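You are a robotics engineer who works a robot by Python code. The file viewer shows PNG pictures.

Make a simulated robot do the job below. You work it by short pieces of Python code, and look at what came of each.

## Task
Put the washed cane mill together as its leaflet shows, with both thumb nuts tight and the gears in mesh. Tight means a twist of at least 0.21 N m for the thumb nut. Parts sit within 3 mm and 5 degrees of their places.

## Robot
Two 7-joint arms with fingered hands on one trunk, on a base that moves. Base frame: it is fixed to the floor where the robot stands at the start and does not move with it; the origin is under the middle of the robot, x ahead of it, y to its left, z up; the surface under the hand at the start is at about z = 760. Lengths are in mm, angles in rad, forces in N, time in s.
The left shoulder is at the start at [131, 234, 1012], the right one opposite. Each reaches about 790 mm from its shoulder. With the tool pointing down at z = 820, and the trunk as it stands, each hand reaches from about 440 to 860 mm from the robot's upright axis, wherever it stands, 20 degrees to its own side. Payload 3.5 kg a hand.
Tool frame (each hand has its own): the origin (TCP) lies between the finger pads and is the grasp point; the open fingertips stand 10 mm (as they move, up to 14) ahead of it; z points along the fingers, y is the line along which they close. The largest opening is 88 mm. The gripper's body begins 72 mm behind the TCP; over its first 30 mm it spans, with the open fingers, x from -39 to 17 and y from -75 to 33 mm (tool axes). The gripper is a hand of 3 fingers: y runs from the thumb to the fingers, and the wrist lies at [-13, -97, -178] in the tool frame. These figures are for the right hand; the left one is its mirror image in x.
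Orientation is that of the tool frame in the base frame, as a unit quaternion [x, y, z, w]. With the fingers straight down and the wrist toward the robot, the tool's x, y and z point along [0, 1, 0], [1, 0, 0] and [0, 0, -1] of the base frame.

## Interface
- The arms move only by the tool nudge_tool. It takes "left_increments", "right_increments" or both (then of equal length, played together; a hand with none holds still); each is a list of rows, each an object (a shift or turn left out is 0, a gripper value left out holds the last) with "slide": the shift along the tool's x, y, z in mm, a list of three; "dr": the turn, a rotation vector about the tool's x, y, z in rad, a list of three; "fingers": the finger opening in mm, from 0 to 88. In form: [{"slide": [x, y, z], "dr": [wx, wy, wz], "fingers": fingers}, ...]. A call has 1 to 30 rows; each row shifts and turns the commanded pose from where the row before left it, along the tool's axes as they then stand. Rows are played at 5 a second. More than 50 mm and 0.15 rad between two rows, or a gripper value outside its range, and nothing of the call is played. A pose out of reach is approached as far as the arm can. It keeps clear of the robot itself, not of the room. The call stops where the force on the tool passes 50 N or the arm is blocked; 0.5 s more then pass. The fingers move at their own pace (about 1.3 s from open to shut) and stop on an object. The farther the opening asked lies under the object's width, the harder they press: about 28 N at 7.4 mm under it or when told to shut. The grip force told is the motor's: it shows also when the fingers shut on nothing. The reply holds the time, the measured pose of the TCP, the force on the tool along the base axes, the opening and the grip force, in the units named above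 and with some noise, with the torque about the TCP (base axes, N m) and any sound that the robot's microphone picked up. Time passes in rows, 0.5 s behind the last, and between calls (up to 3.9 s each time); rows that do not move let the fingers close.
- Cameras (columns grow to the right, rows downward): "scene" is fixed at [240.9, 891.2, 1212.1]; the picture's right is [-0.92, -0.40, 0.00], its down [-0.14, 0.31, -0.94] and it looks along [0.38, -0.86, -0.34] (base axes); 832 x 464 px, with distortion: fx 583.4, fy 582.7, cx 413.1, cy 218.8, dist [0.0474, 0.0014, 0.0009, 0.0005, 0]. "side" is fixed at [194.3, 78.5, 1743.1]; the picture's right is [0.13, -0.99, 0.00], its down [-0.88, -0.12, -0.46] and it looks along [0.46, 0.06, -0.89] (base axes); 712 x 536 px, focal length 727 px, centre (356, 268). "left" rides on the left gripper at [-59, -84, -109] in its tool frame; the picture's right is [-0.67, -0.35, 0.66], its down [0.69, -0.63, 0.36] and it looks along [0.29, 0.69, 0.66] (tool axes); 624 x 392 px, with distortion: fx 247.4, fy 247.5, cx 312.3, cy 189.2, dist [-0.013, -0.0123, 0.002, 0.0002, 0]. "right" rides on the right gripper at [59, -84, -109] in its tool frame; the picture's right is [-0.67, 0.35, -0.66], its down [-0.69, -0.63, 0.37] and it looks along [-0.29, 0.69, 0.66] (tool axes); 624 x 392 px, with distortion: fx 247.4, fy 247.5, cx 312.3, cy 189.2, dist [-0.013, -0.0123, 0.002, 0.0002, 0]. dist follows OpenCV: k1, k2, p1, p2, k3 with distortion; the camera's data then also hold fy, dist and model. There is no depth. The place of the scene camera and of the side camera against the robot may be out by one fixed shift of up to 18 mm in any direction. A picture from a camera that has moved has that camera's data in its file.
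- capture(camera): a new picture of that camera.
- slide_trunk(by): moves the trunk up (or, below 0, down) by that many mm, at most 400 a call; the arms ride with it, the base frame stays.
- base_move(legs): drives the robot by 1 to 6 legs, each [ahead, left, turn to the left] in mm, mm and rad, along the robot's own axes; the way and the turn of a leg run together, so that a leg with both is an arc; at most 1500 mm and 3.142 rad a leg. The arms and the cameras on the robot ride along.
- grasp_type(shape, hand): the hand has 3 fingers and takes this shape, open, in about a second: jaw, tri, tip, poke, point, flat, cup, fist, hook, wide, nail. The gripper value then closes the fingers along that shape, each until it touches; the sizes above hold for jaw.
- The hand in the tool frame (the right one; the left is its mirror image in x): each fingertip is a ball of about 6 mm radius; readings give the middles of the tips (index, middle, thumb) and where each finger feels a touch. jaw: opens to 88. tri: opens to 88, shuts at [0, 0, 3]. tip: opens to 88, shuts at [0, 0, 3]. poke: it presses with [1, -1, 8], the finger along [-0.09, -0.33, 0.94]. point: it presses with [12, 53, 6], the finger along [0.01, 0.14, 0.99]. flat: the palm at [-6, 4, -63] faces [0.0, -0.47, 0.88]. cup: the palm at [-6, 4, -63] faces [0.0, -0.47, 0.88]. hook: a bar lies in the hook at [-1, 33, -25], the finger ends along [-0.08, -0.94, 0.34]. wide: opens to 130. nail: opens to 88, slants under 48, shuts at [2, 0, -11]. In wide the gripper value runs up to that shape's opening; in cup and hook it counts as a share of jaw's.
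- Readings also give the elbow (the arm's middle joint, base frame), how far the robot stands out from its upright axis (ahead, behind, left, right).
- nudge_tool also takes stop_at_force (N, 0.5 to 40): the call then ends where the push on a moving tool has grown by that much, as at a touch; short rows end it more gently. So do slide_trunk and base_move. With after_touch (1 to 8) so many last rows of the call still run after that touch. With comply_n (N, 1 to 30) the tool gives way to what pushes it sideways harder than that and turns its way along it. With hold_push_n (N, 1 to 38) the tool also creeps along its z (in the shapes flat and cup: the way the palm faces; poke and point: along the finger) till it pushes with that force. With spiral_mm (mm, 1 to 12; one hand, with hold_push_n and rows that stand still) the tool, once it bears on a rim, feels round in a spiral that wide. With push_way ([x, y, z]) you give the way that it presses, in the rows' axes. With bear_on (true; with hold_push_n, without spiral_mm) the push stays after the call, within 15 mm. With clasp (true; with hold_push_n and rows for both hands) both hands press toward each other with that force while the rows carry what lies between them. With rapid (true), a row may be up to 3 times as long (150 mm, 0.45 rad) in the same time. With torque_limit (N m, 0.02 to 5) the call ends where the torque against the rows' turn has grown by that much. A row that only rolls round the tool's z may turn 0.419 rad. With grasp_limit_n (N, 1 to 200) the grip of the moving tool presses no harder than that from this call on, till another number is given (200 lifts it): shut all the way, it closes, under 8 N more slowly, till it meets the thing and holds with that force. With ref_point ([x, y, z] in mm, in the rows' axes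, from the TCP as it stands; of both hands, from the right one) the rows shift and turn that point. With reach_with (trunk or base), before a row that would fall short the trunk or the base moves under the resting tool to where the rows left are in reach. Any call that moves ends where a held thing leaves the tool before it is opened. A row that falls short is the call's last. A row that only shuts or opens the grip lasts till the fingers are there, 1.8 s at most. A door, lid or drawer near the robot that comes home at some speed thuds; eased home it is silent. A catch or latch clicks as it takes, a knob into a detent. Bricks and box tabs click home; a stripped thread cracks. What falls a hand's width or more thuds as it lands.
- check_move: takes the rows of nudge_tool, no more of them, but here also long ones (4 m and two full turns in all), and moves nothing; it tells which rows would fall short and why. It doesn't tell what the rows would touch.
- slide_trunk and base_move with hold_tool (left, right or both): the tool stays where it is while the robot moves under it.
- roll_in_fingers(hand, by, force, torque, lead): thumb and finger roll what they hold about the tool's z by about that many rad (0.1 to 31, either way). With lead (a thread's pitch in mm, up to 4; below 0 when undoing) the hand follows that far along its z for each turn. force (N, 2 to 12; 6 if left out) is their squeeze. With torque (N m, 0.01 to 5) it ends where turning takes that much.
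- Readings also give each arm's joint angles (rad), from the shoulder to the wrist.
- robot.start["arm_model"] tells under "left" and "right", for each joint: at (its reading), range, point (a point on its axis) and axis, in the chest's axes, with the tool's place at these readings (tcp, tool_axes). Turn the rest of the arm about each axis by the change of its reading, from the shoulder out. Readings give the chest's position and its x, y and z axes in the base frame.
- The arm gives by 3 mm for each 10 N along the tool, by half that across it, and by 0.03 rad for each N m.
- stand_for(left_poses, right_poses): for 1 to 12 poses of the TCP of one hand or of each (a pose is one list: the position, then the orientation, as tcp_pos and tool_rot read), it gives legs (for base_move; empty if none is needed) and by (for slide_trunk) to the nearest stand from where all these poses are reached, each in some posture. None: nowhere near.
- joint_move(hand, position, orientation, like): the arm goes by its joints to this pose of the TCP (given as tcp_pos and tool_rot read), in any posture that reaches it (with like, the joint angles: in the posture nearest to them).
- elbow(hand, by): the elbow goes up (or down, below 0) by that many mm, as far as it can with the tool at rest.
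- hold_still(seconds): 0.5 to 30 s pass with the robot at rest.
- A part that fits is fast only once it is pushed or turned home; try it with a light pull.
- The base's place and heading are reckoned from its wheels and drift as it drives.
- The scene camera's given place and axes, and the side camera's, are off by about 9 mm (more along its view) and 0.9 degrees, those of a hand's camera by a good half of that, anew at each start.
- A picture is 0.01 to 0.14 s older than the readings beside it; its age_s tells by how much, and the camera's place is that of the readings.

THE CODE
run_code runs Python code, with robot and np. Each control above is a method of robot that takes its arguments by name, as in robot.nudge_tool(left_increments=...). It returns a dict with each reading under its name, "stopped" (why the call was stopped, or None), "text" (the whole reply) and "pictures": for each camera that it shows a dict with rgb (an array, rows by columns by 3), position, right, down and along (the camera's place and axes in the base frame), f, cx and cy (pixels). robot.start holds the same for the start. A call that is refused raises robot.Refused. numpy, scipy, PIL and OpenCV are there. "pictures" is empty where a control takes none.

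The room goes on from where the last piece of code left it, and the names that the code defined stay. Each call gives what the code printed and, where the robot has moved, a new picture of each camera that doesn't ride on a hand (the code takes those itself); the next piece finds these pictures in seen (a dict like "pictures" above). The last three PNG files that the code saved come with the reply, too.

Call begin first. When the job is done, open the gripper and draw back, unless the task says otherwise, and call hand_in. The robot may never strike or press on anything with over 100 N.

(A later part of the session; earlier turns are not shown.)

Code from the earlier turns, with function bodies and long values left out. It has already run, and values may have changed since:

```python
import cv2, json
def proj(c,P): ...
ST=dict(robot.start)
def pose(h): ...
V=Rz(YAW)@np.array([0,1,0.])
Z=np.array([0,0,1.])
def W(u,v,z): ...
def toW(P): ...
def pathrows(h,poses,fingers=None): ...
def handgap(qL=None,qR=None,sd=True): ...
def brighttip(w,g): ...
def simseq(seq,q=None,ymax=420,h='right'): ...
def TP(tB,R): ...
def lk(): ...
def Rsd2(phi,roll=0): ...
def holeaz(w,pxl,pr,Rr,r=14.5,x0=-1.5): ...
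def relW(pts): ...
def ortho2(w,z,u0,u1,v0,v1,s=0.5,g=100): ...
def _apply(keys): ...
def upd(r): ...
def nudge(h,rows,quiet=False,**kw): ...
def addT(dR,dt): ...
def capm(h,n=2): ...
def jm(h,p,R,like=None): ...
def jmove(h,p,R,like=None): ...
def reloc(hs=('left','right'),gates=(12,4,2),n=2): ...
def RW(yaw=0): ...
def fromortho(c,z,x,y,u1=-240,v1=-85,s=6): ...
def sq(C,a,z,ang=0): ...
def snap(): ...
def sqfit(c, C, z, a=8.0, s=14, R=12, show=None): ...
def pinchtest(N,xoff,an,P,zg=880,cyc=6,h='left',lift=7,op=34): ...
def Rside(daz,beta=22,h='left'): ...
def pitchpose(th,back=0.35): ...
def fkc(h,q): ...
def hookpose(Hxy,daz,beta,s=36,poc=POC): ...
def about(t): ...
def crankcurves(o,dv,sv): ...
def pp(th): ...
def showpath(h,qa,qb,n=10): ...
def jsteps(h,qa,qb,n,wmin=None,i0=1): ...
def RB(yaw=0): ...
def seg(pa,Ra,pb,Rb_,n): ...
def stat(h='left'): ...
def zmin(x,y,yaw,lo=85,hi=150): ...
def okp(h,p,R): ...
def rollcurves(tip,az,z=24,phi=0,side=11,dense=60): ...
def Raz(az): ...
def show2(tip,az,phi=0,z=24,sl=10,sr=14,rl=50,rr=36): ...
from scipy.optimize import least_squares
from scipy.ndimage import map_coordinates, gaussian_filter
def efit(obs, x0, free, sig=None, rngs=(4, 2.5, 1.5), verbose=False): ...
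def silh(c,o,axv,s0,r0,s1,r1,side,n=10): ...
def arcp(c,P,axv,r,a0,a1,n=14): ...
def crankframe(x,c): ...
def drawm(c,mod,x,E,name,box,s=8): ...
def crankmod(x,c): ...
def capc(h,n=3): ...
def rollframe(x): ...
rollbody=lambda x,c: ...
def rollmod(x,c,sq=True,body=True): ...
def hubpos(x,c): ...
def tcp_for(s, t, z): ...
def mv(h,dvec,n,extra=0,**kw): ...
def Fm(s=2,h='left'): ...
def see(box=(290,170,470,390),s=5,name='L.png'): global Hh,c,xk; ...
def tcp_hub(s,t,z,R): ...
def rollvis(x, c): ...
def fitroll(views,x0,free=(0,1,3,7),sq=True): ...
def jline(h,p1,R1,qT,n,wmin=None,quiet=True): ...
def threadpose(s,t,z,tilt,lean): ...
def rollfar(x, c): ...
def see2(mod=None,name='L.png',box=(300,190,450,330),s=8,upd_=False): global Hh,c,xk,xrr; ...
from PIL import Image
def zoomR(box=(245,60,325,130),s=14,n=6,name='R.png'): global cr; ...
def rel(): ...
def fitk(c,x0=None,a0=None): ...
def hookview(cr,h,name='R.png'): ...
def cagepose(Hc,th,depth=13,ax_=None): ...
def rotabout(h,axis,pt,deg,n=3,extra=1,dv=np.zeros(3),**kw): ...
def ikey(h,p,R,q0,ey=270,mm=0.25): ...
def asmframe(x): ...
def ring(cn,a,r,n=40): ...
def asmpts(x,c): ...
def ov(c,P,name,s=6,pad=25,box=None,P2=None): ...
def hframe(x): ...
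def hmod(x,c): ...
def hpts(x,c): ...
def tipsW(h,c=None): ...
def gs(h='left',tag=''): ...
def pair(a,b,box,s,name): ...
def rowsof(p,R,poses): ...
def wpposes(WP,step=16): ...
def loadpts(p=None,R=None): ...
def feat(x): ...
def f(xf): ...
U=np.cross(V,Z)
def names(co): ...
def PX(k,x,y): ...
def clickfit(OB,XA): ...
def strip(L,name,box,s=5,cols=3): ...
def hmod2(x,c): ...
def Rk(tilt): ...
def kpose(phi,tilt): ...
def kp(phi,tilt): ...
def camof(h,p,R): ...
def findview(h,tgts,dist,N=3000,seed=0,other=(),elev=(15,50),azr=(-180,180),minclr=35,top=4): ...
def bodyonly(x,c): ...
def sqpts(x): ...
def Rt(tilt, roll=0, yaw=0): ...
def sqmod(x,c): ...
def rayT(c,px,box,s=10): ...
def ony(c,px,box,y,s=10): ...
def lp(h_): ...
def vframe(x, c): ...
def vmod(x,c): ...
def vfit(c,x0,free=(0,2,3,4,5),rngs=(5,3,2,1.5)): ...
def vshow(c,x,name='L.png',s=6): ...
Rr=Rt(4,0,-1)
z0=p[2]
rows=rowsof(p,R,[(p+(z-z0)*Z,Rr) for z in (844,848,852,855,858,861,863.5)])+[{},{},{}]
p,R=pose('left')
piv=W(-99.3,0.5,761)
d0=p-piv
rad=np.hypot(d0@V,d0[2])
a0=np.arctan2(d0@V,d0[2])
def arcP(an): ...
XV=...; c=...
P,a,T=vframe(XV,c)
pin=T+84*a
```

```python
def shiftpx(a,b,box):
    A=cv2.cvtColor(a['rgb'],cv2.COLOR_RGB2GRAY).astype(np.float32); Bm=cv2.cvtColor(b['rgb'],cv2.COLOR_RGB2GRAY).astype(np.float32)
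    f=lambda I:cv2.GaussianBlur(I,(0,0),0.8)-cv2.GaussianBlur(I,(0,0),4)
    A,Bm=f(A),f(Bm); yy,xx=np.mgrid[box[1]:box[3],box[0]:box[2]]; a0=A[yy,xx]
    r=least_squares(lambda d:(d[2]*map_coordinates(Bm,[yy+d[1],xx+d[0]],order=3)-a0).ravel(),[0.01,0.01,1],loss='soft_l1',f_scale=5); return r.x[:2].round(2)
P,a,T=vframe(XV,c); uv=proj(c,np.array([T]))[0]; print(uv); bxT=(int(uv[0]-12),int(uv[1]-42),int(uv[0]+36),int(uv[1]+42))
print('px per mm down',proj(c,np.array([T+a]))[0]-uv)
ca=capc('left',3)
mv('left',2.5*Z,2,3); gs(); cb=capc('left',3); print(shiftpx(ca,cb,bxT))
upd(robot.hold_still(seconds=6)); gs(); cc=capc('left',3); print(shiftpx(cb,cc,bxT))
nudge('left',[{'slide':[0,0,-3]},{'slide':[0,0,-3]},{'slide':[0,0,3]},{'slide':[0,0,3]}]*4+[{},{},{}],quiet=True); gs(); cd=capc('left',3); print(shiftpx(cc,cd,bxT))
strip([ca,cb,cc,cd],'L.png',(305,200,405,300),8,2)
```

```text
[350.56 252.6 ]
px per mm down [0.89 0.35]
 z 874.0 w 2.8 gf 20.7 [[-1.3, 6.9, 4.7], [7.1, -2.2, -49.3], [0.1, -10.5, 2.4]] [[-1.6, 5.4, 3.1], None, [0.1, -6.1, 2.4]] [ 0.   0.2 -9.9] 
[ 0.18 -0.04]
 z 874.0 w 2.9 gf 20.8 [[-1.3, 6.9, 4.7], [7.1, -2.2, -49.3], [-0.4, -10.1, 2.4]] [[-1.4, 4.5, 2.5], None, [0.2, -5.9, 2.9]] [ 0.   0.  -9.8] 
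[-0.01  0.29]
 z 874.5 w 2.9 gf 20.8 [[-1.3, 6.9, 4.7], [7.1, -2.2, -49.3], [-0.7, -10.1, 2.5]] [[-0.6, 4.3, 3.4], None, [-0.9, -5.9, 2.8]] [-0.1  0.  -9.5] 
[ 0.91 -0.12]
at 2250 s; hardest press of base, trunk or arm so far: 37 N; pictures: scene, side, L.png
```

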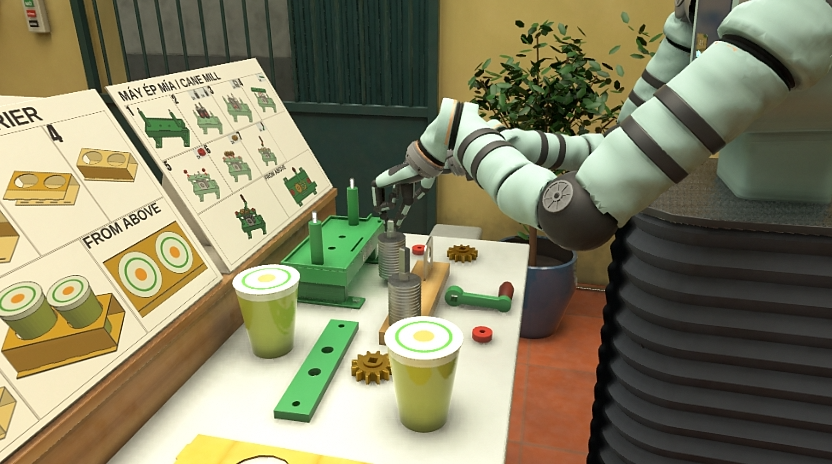

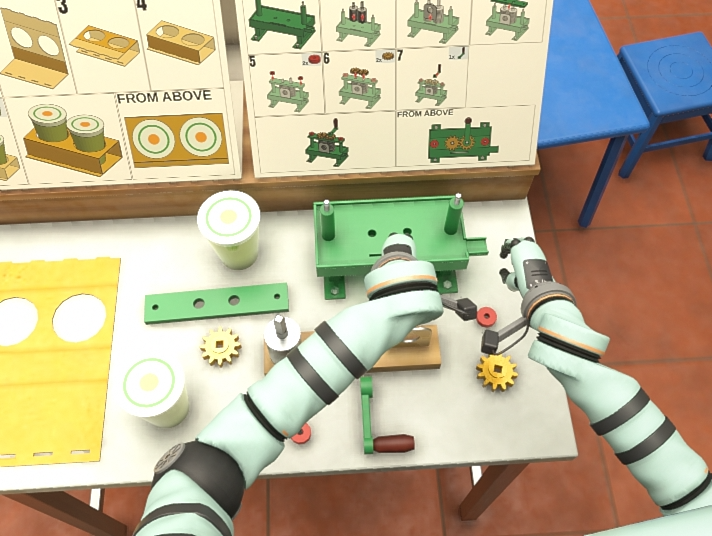

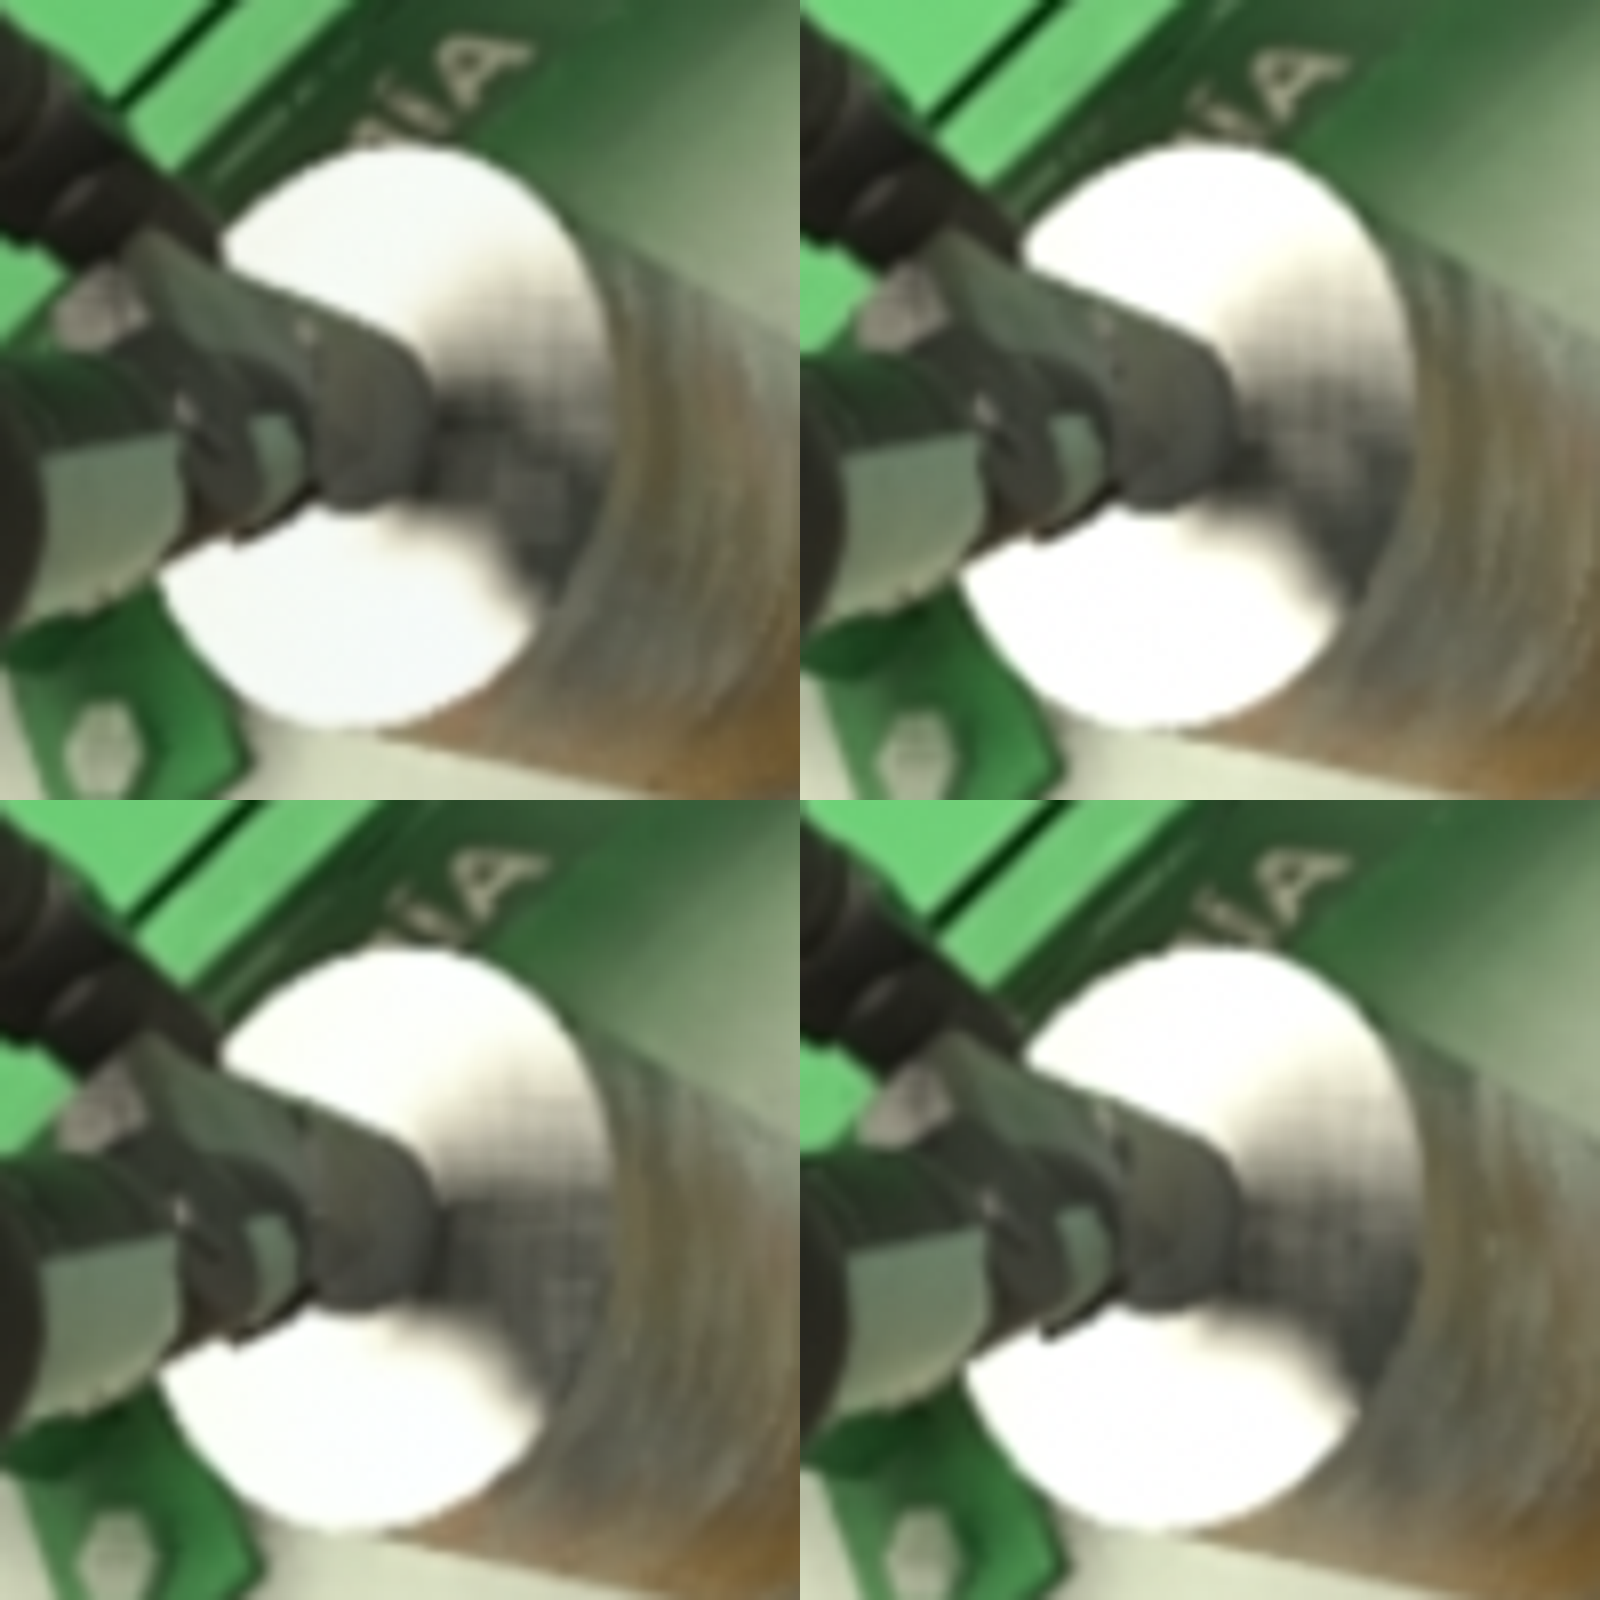

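```python
mv('left',-6*Z,6,2); gs()
nudge('left',[{'fingers':0},{},{}],quiet=True,grasp_limit_n=6); gs()
for i in range(6):
    nudge('left',[{'slide':[0.2,-0.05,0.8]}]*2+[{},{},{}],quiet=True); gs()
    if ST['stopped'] or ST['left_mean force'][2]>6.5: break
c=capc('left',2); XV[5]=21; XV=vfit(c,XV,(0,3,4,5),rngs=(4,2,1.5)); print(XV.round(1)); vshow(c,XV,'L.png',7)
P,a,T=vframe(XV,c); print('pin',toW(T+84*a).round(1),'pinch',toW(P).round(1))
```

```text
z 872.6 w 2.9 gf 21.1 [[-1.3, 6.9, 4.7], [7.1, -2.2, -49.3], [-1.2, -10.0, 2.7]] [[-1.5, 5.6, 3.8], None, [-0.6, -6.5, 2.6]] [ 0.1  0.6 -3.5] 
 z 872.7 w 5.2 gf 6.6 [[-1.4, 6.8, 3.6], [7.1, -2.2, -49.3], [0.2, -11.3, 3.4]] [[-1.1, 3.6, 3.2], None, [-0.2, -6.6, 3.5]] [-0.2 -0.3 -2.7] 
 z 871.0 w 6.2 gf 6.0 [[-1.4, 6.8, 3.6], [7.1, -2.2, -49.3], [0.3, -10.8, 2.6]] [[-0.3, 5.2, 2.8], None, [-1.4, -5.9, 2.7]] [ 0.1 -0.  -0. ] 
 z 870.6 w 6.7 gf 6.4 [[-1.4, 6.8, 3.6], [7.1, -2.2, -49.3], [0.3, -10.8, 2.6]] [[-0.6, 5.3, 2.4], None, [-0.3, -5.8, 2.1]] [ 0.  -0.1  2.7] 
 z 871.0 w 6.8 gf 6.0 [[-1.4, 6.8, 3.6], [7.1, -2.2, -49.3], [0.3, -10.8, 2.6]] [[-1.4, 5.4, 3.6], None, [-1.6, -6.6, 2.5]] [0.1 0.2 3.7] 
 z 867.8 w 6.6 gf 5.9 [[-1.4, 6.8, 3.6], [7.1, -2.2, -49.3], [-1.0, -9.8, 1.8]] [[-1.4, 4.6, 3.5], None, [-1.1, -6.4, 2.4]] [0.4 0.  4.9] 
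 z 866.8 w 6.6 gf 6.2 [[-1.4, 6.8, 3.6], [7.1, -2.2, -49.3], [-1.0, -9.8, 1.8]] [[-0.6, 5.2, 3.1], None, [-0.9, -5.6, 3.2]] [0.1 0.  4.8] 
 z 866.0 w 6.6 gf 6.1 [[-1.4, 6.8, 3.6], [7.1, -2.2, -49.3], [-1.0, -9.8, 1.8]] [[0.0, 4.4, 2.8], None, [-1.6, -5.7, 2.9]] [ 0.  -0.1  5.6] 
[ 1.1 -1.5  3.   2.6 -3.6 20.1 69.  16. ]
pin [-98.5  -7.  757.5] pinch [-99.2  -2.1 861.5]
at 2260 s; hardest press of base, trunk or arm so far: 37 N; pictures: scene, side, L.png
```

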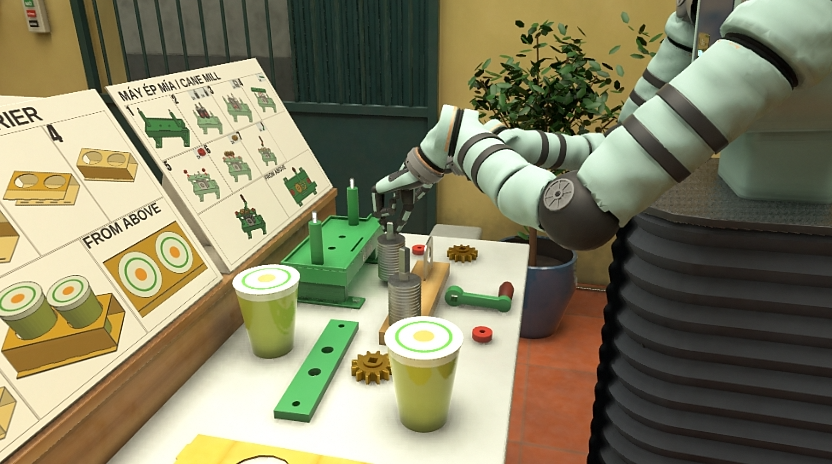

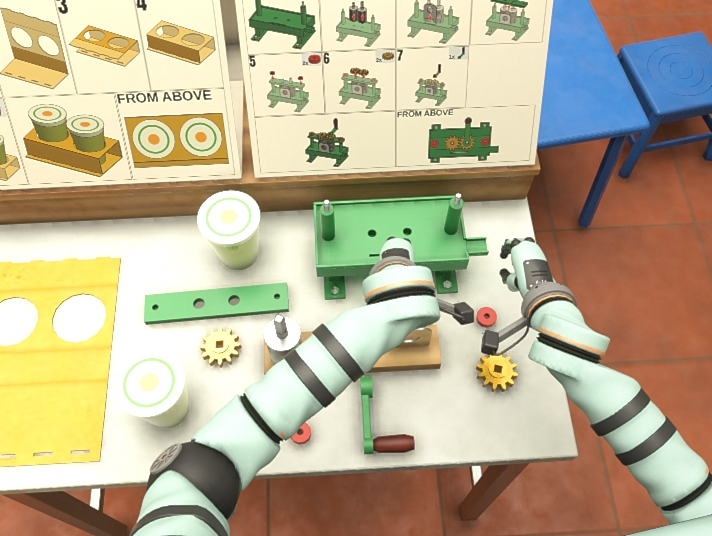

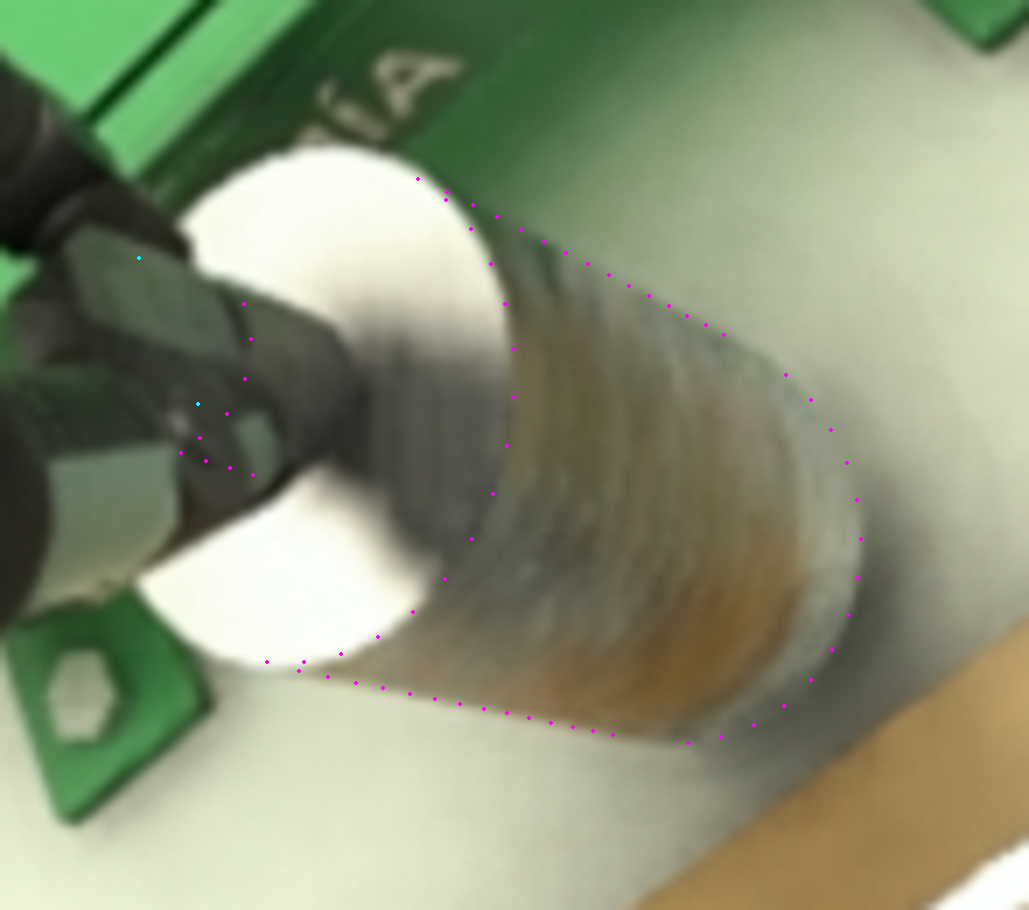

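```python
import inspect
stat('left'); stat('right')
```

```text
left B [535.5  28.4 866. ] q [ 0.73  0.23 -0.76  1.49  0.53 -1.59  1.43] elb [ 244.  264. 1005.] clr (np.float64(29.18147926638718), 'mill') w 6.6 
right B [ 554.4 -122.7  866.7] q [ 0.33  0.28 -0.48  1.68 -0.07 -0.95  1.16] elb [ 144. -302.  950.] clr (np.float64(27.072722157232995), 'spout') w 11.6
at 2260 s; hardest press of base, trunk or arm so far: 37 N; pictures: none, as the robot has not moved
```

```python
print(list(ST.keys()))
cL=capc('left',2); cR=capc('right',2)
x=vfit(cL,XV); print(np.round(x,1)); vshow(cL,x,'L.png',4)
Image.fromarray(np.clip(cR['rgb'],0,255).astype(np.uint8)).resize((1248,784),Image.BICUBIC).save('R.png')
gs('left')
```

```text
['stopped', 'text', 'time_s', 'left_tcp_pos', 'left_tool_rot', 'left_ft_force', 'left_torque', 'left_grip_width', 'left_finger_force', 'left_shape', 'left_fingertips', 'left_joint angles', 'left_elbow', 'right_tcp_pos', 'right_tool_rot', 'right_ft_force', 'right_torque', 'right_grip_width', 'right_finger_force', 'right_shape', 'right_fingertips', 'right_joint angles', 'right_elbow', 'trunk travel left (down, up)', 'robot x, y, heading', 'stands out', 'chest position', 'chest axes', 'pictures', 'arm_model', 'left_mean force', 'right_mean force', "left joints allow a turn about the tool's z of", "right joints allow a turn about the tool's z of", 'right hand out of reach, approached as far as the arm can', 'left_touch', 'stopped in row 4 (left hand)', 'heard', 'left hand out of reach, approached as far as the arm can', 'the right hand was carried 81.0 mm aside', 'the right hand was carried 83.0 mm aside', 'the left hand was carried 88.0 mm aside', 'the right hand was carried 44.0 mm aside', 'stops so far', 'stopped in leg 2', 'the right hand was carried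 114.0 mm aside', 'right_touch', 'stopped in row 18 (right hand)', 'the left forearm leant on something, up to 54 N', 'hardest press of base, trunk or arm so far', 'stopped in row 2 (left hand)', 'the left forearm leant on something, up to 21 N', 'stopped in row 6 (right hand)', 'the right forearm leant on something, up to 42 N', 'stopped in row 5 (right hand)', 'the right forearm leant on something, up to 10 N', 'the right forearm leant on something, up to 14 N', 'stopped in row 3 (right hand)', 'stopped in row 4 (right hand)', 'stopped in row 2 (right hand)', 'stopped in row 7 (right hand)', 'stopped in row 8 (right hand)', 'stopped in leg 1', 'stopped in row 8 (left hand)', 'stopped in row 7 (left hand)', 'stopped in row 6 (left hand)', 'stopped in row 12 (left hand)']
[ 1.  -1.5 -1.1  2.6 -3.6 23.6 69.  16. ]
 z 866.0 w 6.6 gf 6.1 [[-1.4, 6.8, 3.6], [7.1, -2.2, -49.3], [-1.0, -9.8, 1.8]] [[0.0, 4.4, 2.8], None, [-1.6, -5.7, 2.9]] [ 0.  -0.1  5.6]
at 2260 s; hardest press of base, trunk or arm so far: 37 N; pictures: L.png, R.png
```

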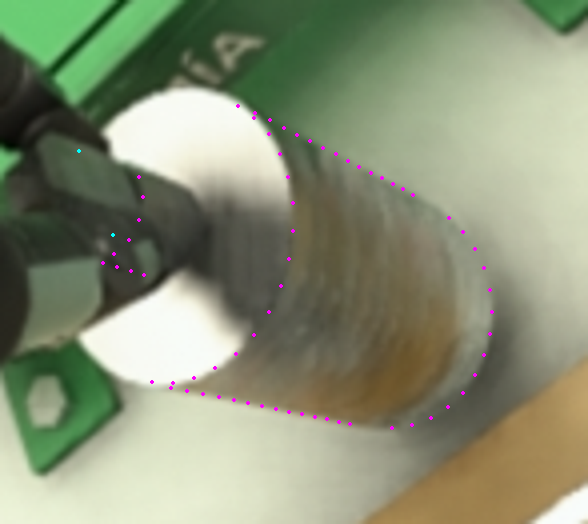

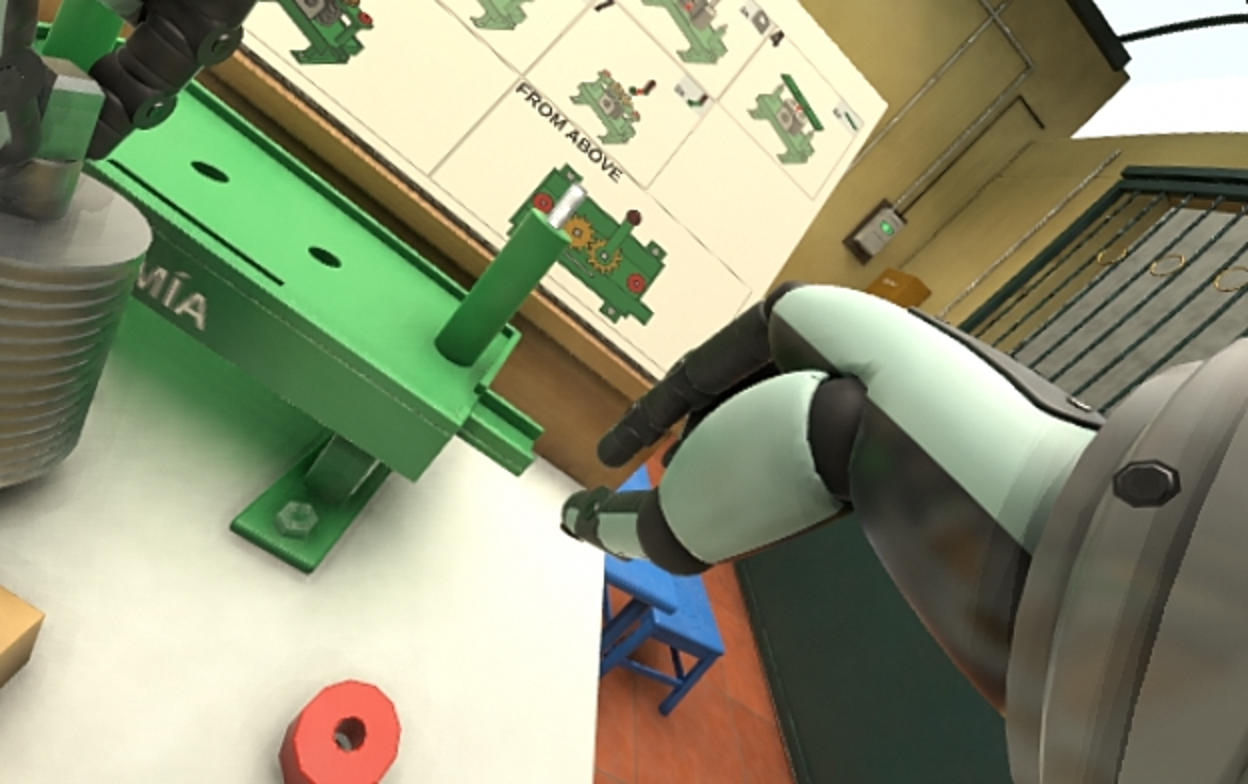

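```python
mv('left',-3.5*V+0.7*Z,2,extra=2); gs('left','shift')
if not ST['stopped']:
    nudge('left',[{'fingers':0},{},{}],quiet=True,grasp_limit_n=13); gs('left','13')
    nudge('left',[{'fingers':0},{},{}],quiet=True,grasp_limit_n=21); gs('left','21')
cL=capc('left',2); cR=capc('right',2)
x=vfit(cL,XV,free=(0,3,4,5)); print(np.round(x,1)); vshow(cL,x,'L.png',4)
Image.fromarray(np.clip(cR['rgb'],0,255).astype(np.uint8)).crop((0,0,160,260)).resize((800,1300),Image.BICUBIC).save('R.png')
print(toW(pose('left')[0]))
```

```text
shift z 865.8 w 7.0 gf 6.0 [[-1.4, 6.8, 3.6], [7.1, -2.2, -49.3], [-1.0, -9.8, 1.8]] [[0.4, 5.5, 2.8], None, [-1.4, -5.9, 4.1]] [ 0.  -0.3  4.2] 
13 z 866.0 w 5.0 gf 13.1 [[-4.5, 7.3, 4.0], [7.1, -2.2, -49.3], [-1.7, -9.9, 1.7]] [[-4.2, 4.7, 4.0], None, [-1.5, -6.2, 3.2]] [ 0.5 -0.3  3.9] 
21 z 865.9 w 4.0 gf 20.8 [[-0.7, 8.7, 4.1], [7.1, -2.2, -49.3], [0.5, -8.3, 2.0]] [[-0.9, 4.7, 3.8], None, [-1.1, -5.8, 2.9]] [0.4 0.2 4.1] 
[ 1.1 -1.5  3.   1.  -3.6 19.9 69.  16. ]
[-97.1   -5.24 865.9 ]
at 2262 s; hardest press of base, trunk or arm so far: 37 N; pictures: scene, side, L.png, R.png
```

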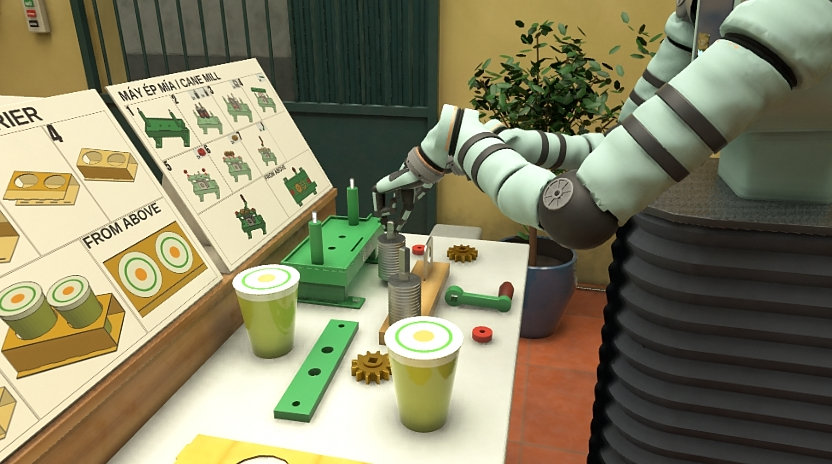

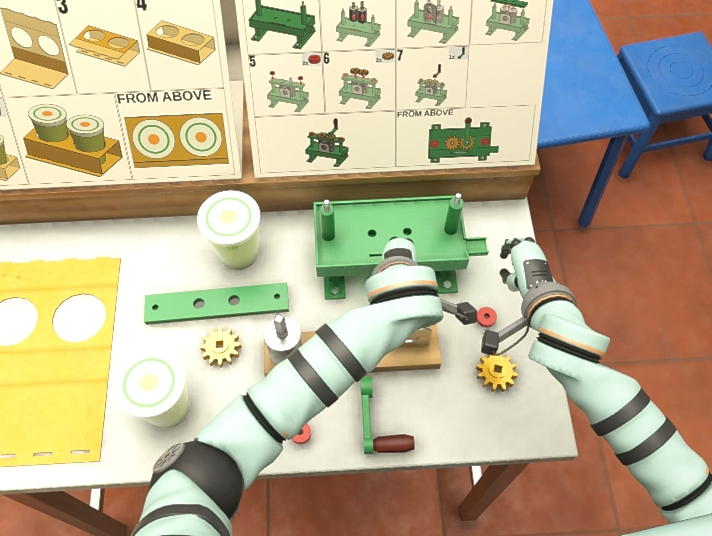

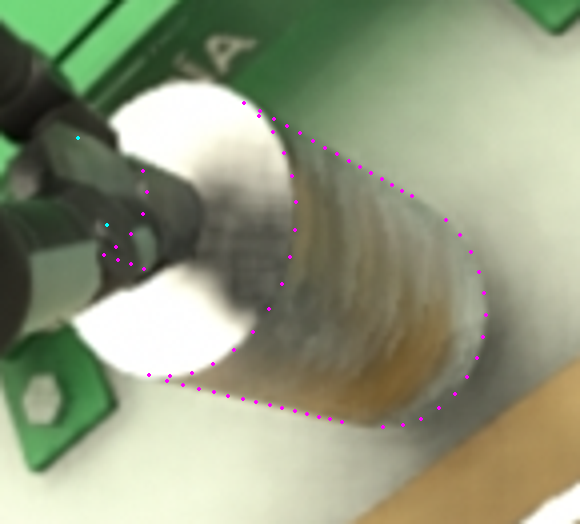

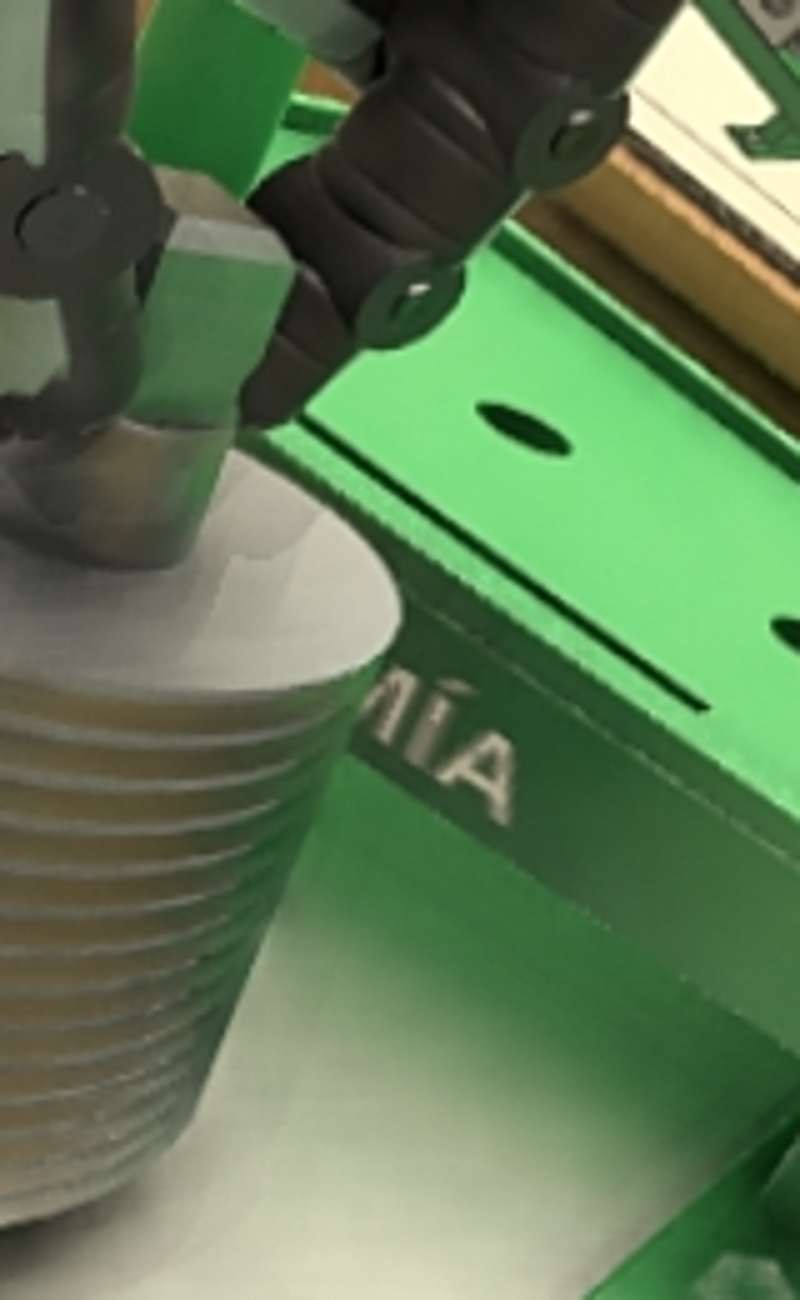

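```python
p,R=pose('left')
poses=[(p+95*Z,R),(W(1.5,26,962),R),(W(1.5,26,920),R)]
rows=rowsof(p,R,poses) if False else pathrows('left',poses)
print(len(rows)); print(robot.check_move(left_increments=rows)['text'][:300])
mv('left',14*Z,5,extra=2); gs('left','lift')
cL=capc('left',2)
x=vfit(cL,XV,free=(0,3,4,5)); print(np.round(x,1))
```

```text
7
every row is in reach
left fingertips at the last pose, as now bent (base frame): [[858.0, 74.0, 912.0], [843.0, 79.0, 964.0], [841.0, 72.0, 913.0]]
lift z 876.3 w 3.1 gf 21.1 [[-0.7, 8.7, 4.1], [7.1, -2.2, -49.3], [-2.7, -10.9, 1.6]] [[-1.6, 4.9, 2.5], None, [-1.8, -5.6, 3.3]] [-0.7  0.2 -9.9] 
[ 1.  -1.5  3.   1.8 -4.7 22.2 69.  16. ]
at 2264 s; hardest press of base, trunk or arm so far: 37 N; pictures: scene, side
```

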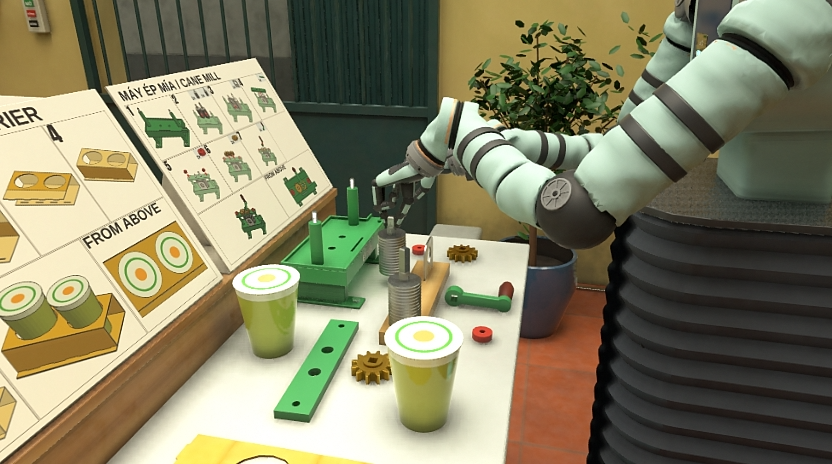

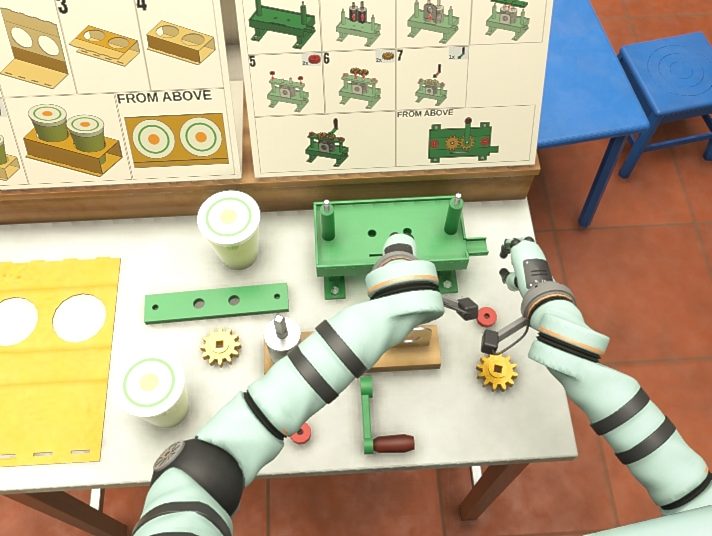

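```python
def smooth(h,pts,vmax=12,nacc=3,extra=0,**kw):
    # relative polyline (base vectors), eased speed profile, rows in tool axes
    R=pose(h)[1]; P=np.vstack([np.zeros(3)]+[np.array(t,float) for t in pts]); L=np.r_[0,np.cumsum(np.linalg.norm(np.diff(P,axis=0),axis=1))]
    n=max(2,int(np.ceil(L[-1]/vmax))+nacc); w=np.minimum(1,np.minimum(np.arange(1,n+1),np.arange(n,0,-1))/(nacc+1)); s=np.r_[0,np.cumsum(w)]/w.sum()*L[-1]
    Q=np.stack([np.interp(s,L,P[:,k]) for k in range(3)],1)
    rows=[{'slide':[float(t) for t in R.T@d]} for d in np.diff(Q,axis=0)]+[{}]*extra
    assert len(rows)<=30,len(rows)
    return nudge(h,rows,quiet=True,**kw)
p,R=pose('left'); w=toW(p); print(w)
du,dv=2.0-w[0],26-w[1]
smooth('left',[68*Z,78*Z+4*U+1*V,82*Z+14*U+4*V,82*Z+du*U+dv*V],vmax=9,nacc=4,extra=2); gs('left','over')
cL=capc('left',2); cR=capc('right',2)
x=vfit(cL,x,free=(0,3,4,5)); print(np.round(x,1)); P,a,T=vframe(x,cL); print('TCP',toW(pose('left')[0]),'pin',toW(T+84*a))
vshow(cL,x,'L.png',4)
ov(cR,np.vstack([ring(W(0,26,828.7),Z,6.3,20),ring(W(0,-26,828.7),Z,6.3,20)]),'R.png',7,pad=60,P2=ring(T+84*a,a,6,20))
```

```text
[-98.13  -7.88 876.3 ]
over z 958.6 w 3.2 gf 20.9 [[-0.7, 8.7, 4.1], [7.1, -2.2, -49.3], [-2.7, -10.9, 1.6]] [[-1.1, 5.4, 3.6], None, [-1.5, -6.1, 2.4]] [-0.1  0.2 -9.7] 
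[ 1.  -1.5  3.   0.6 -3.7 23.  69.  16. ]
TCP [  3.21  27.19 958.6 ] pin [  2.24  25.63 848.38]
at 2270 s; hardest press of base, trunk or arm so far: 37 N; pictures: scene, side, L.png, R.png
```

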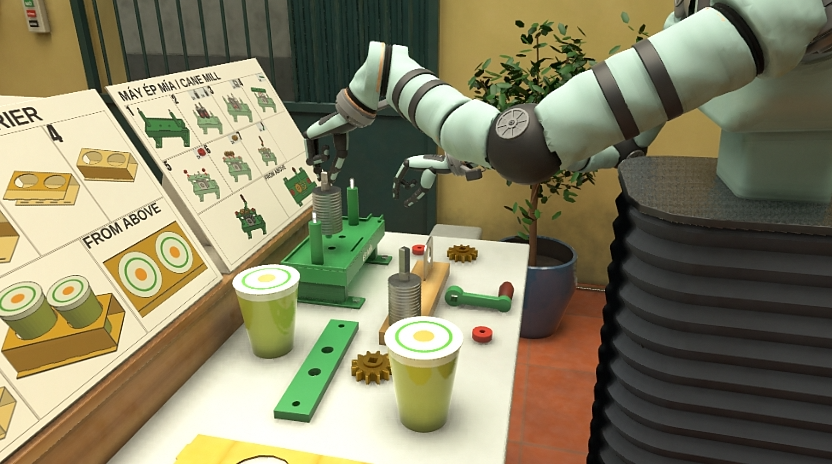

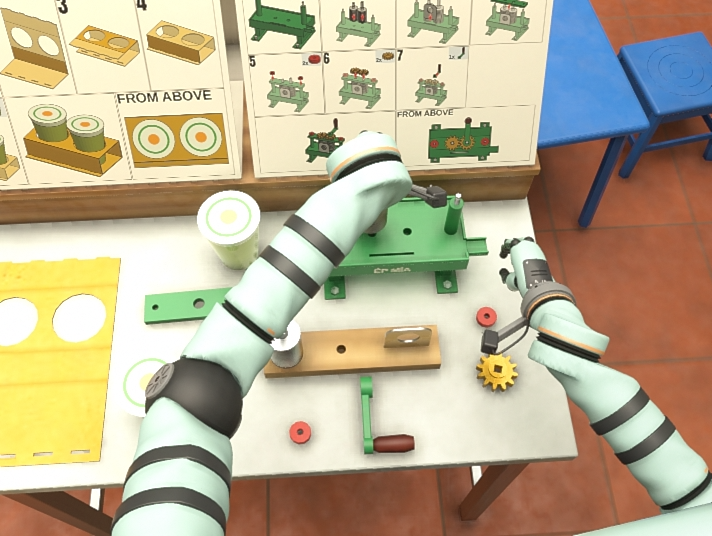

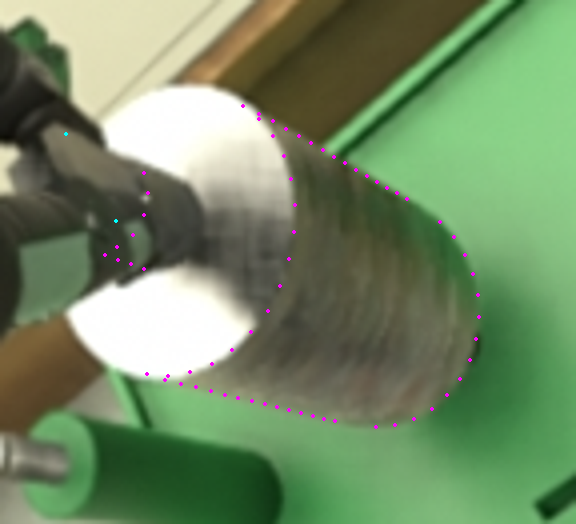

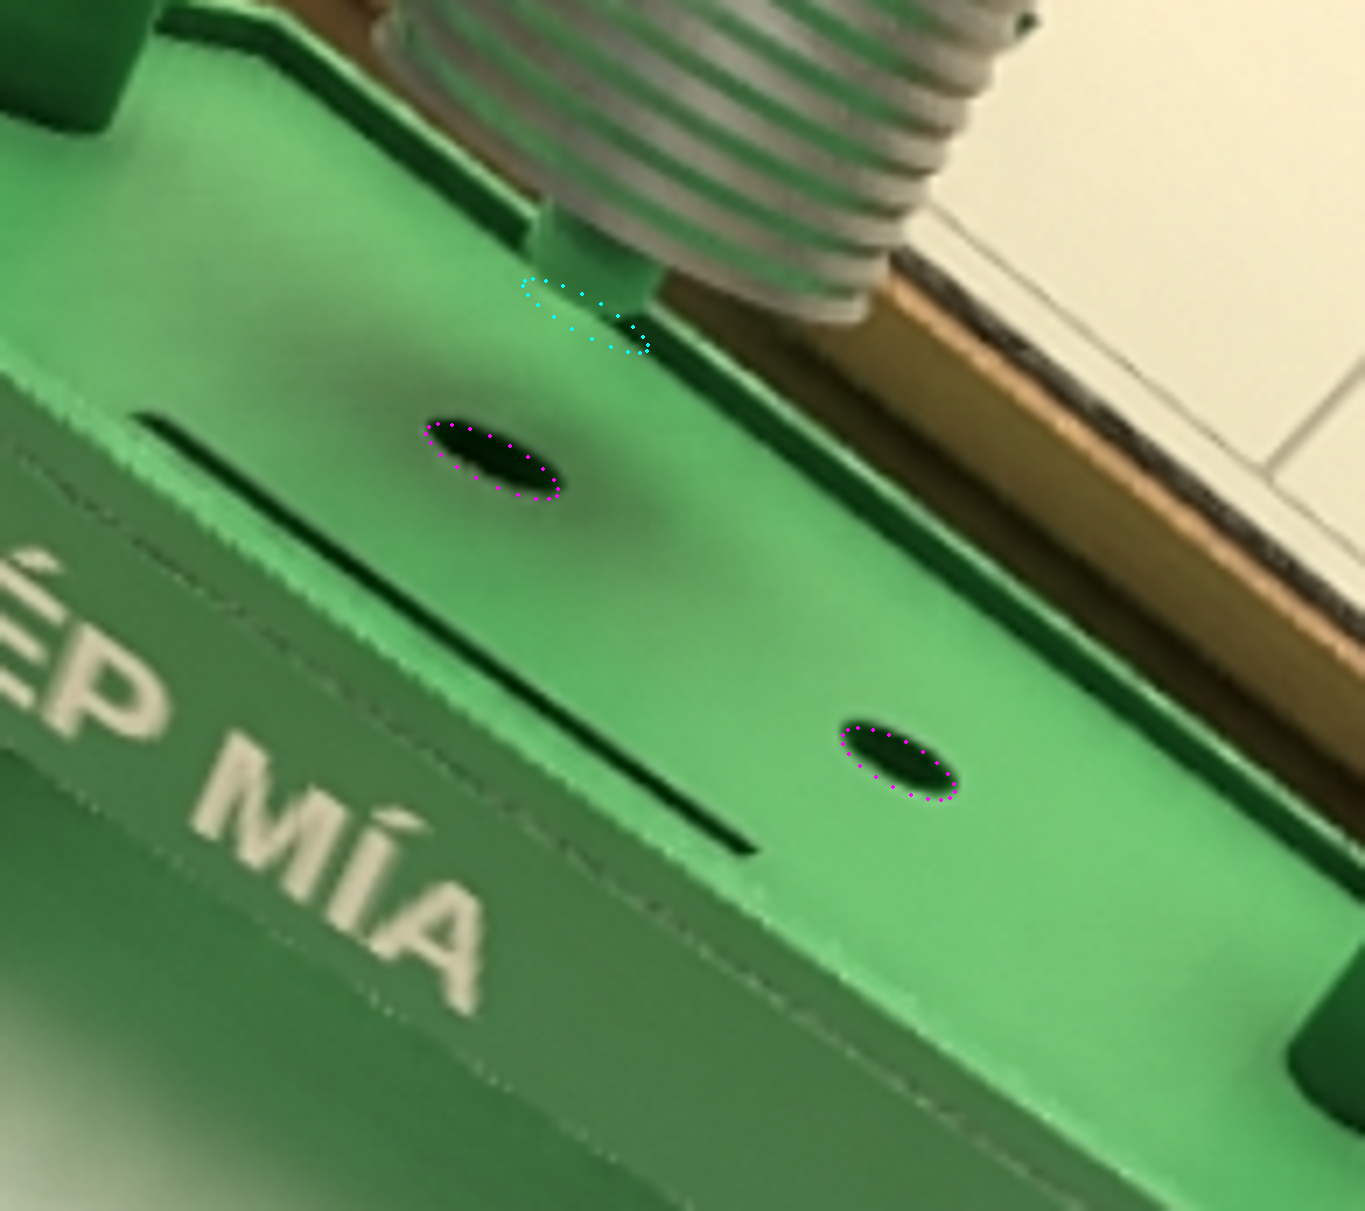

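```python
smooth('left',[-2*U-17.5*Z],vmax=5,nacc=2,extra=2); gs('left','low')
cL=capc('left',2); cR=capc('right',3); cS=capc('scene',4)
x=vfit(cL,x,free=(0,3,4,5)); print(np.round(x,1)); P,a,T=vframe(x,cL); print('TCP',toW(pose('left')[0]),'pin',toW(T+84*a))
def circ2(z): return ring(W(0,26,z),Z,6.0,24)
ov(cR,np.vstack([ring(W(0,26,828.7),Z,6.3,20)]),'R.png',14,pad=35,P2=ring(T+81*a,a,6,20))
ov(cS,np.vstack([ring(W(0,26,828.7),Z,6.3,20),ring(W(0,-26,828.7),Z,6.3,20)]),'S.png',16,pad=25,P2=ring(T+81*a,a,6,20))
```

```text
low z 942.4 w 3.2 gf 21.4 [[-0.7, 8.7, 4.1], [7.1, -2.2, -49.3], [-1.9, -9.2, 2.0]] [[-0.4, 5.2, 3.4], None, [-3.0, -5.9, 2.7]] [ 0.3  0.2 -9.8] 
[ 0.1 -1.5  3.   1.2 -4.  22.9 69.  16. ]
TCP [ -0.12  26.12 942.4 ] pin [ -0.62  24.56 832.13]
at 2271 s; hardest press of base, trunk or arm so far: 37 N; pictures: scene, side, R.png, S.png
```

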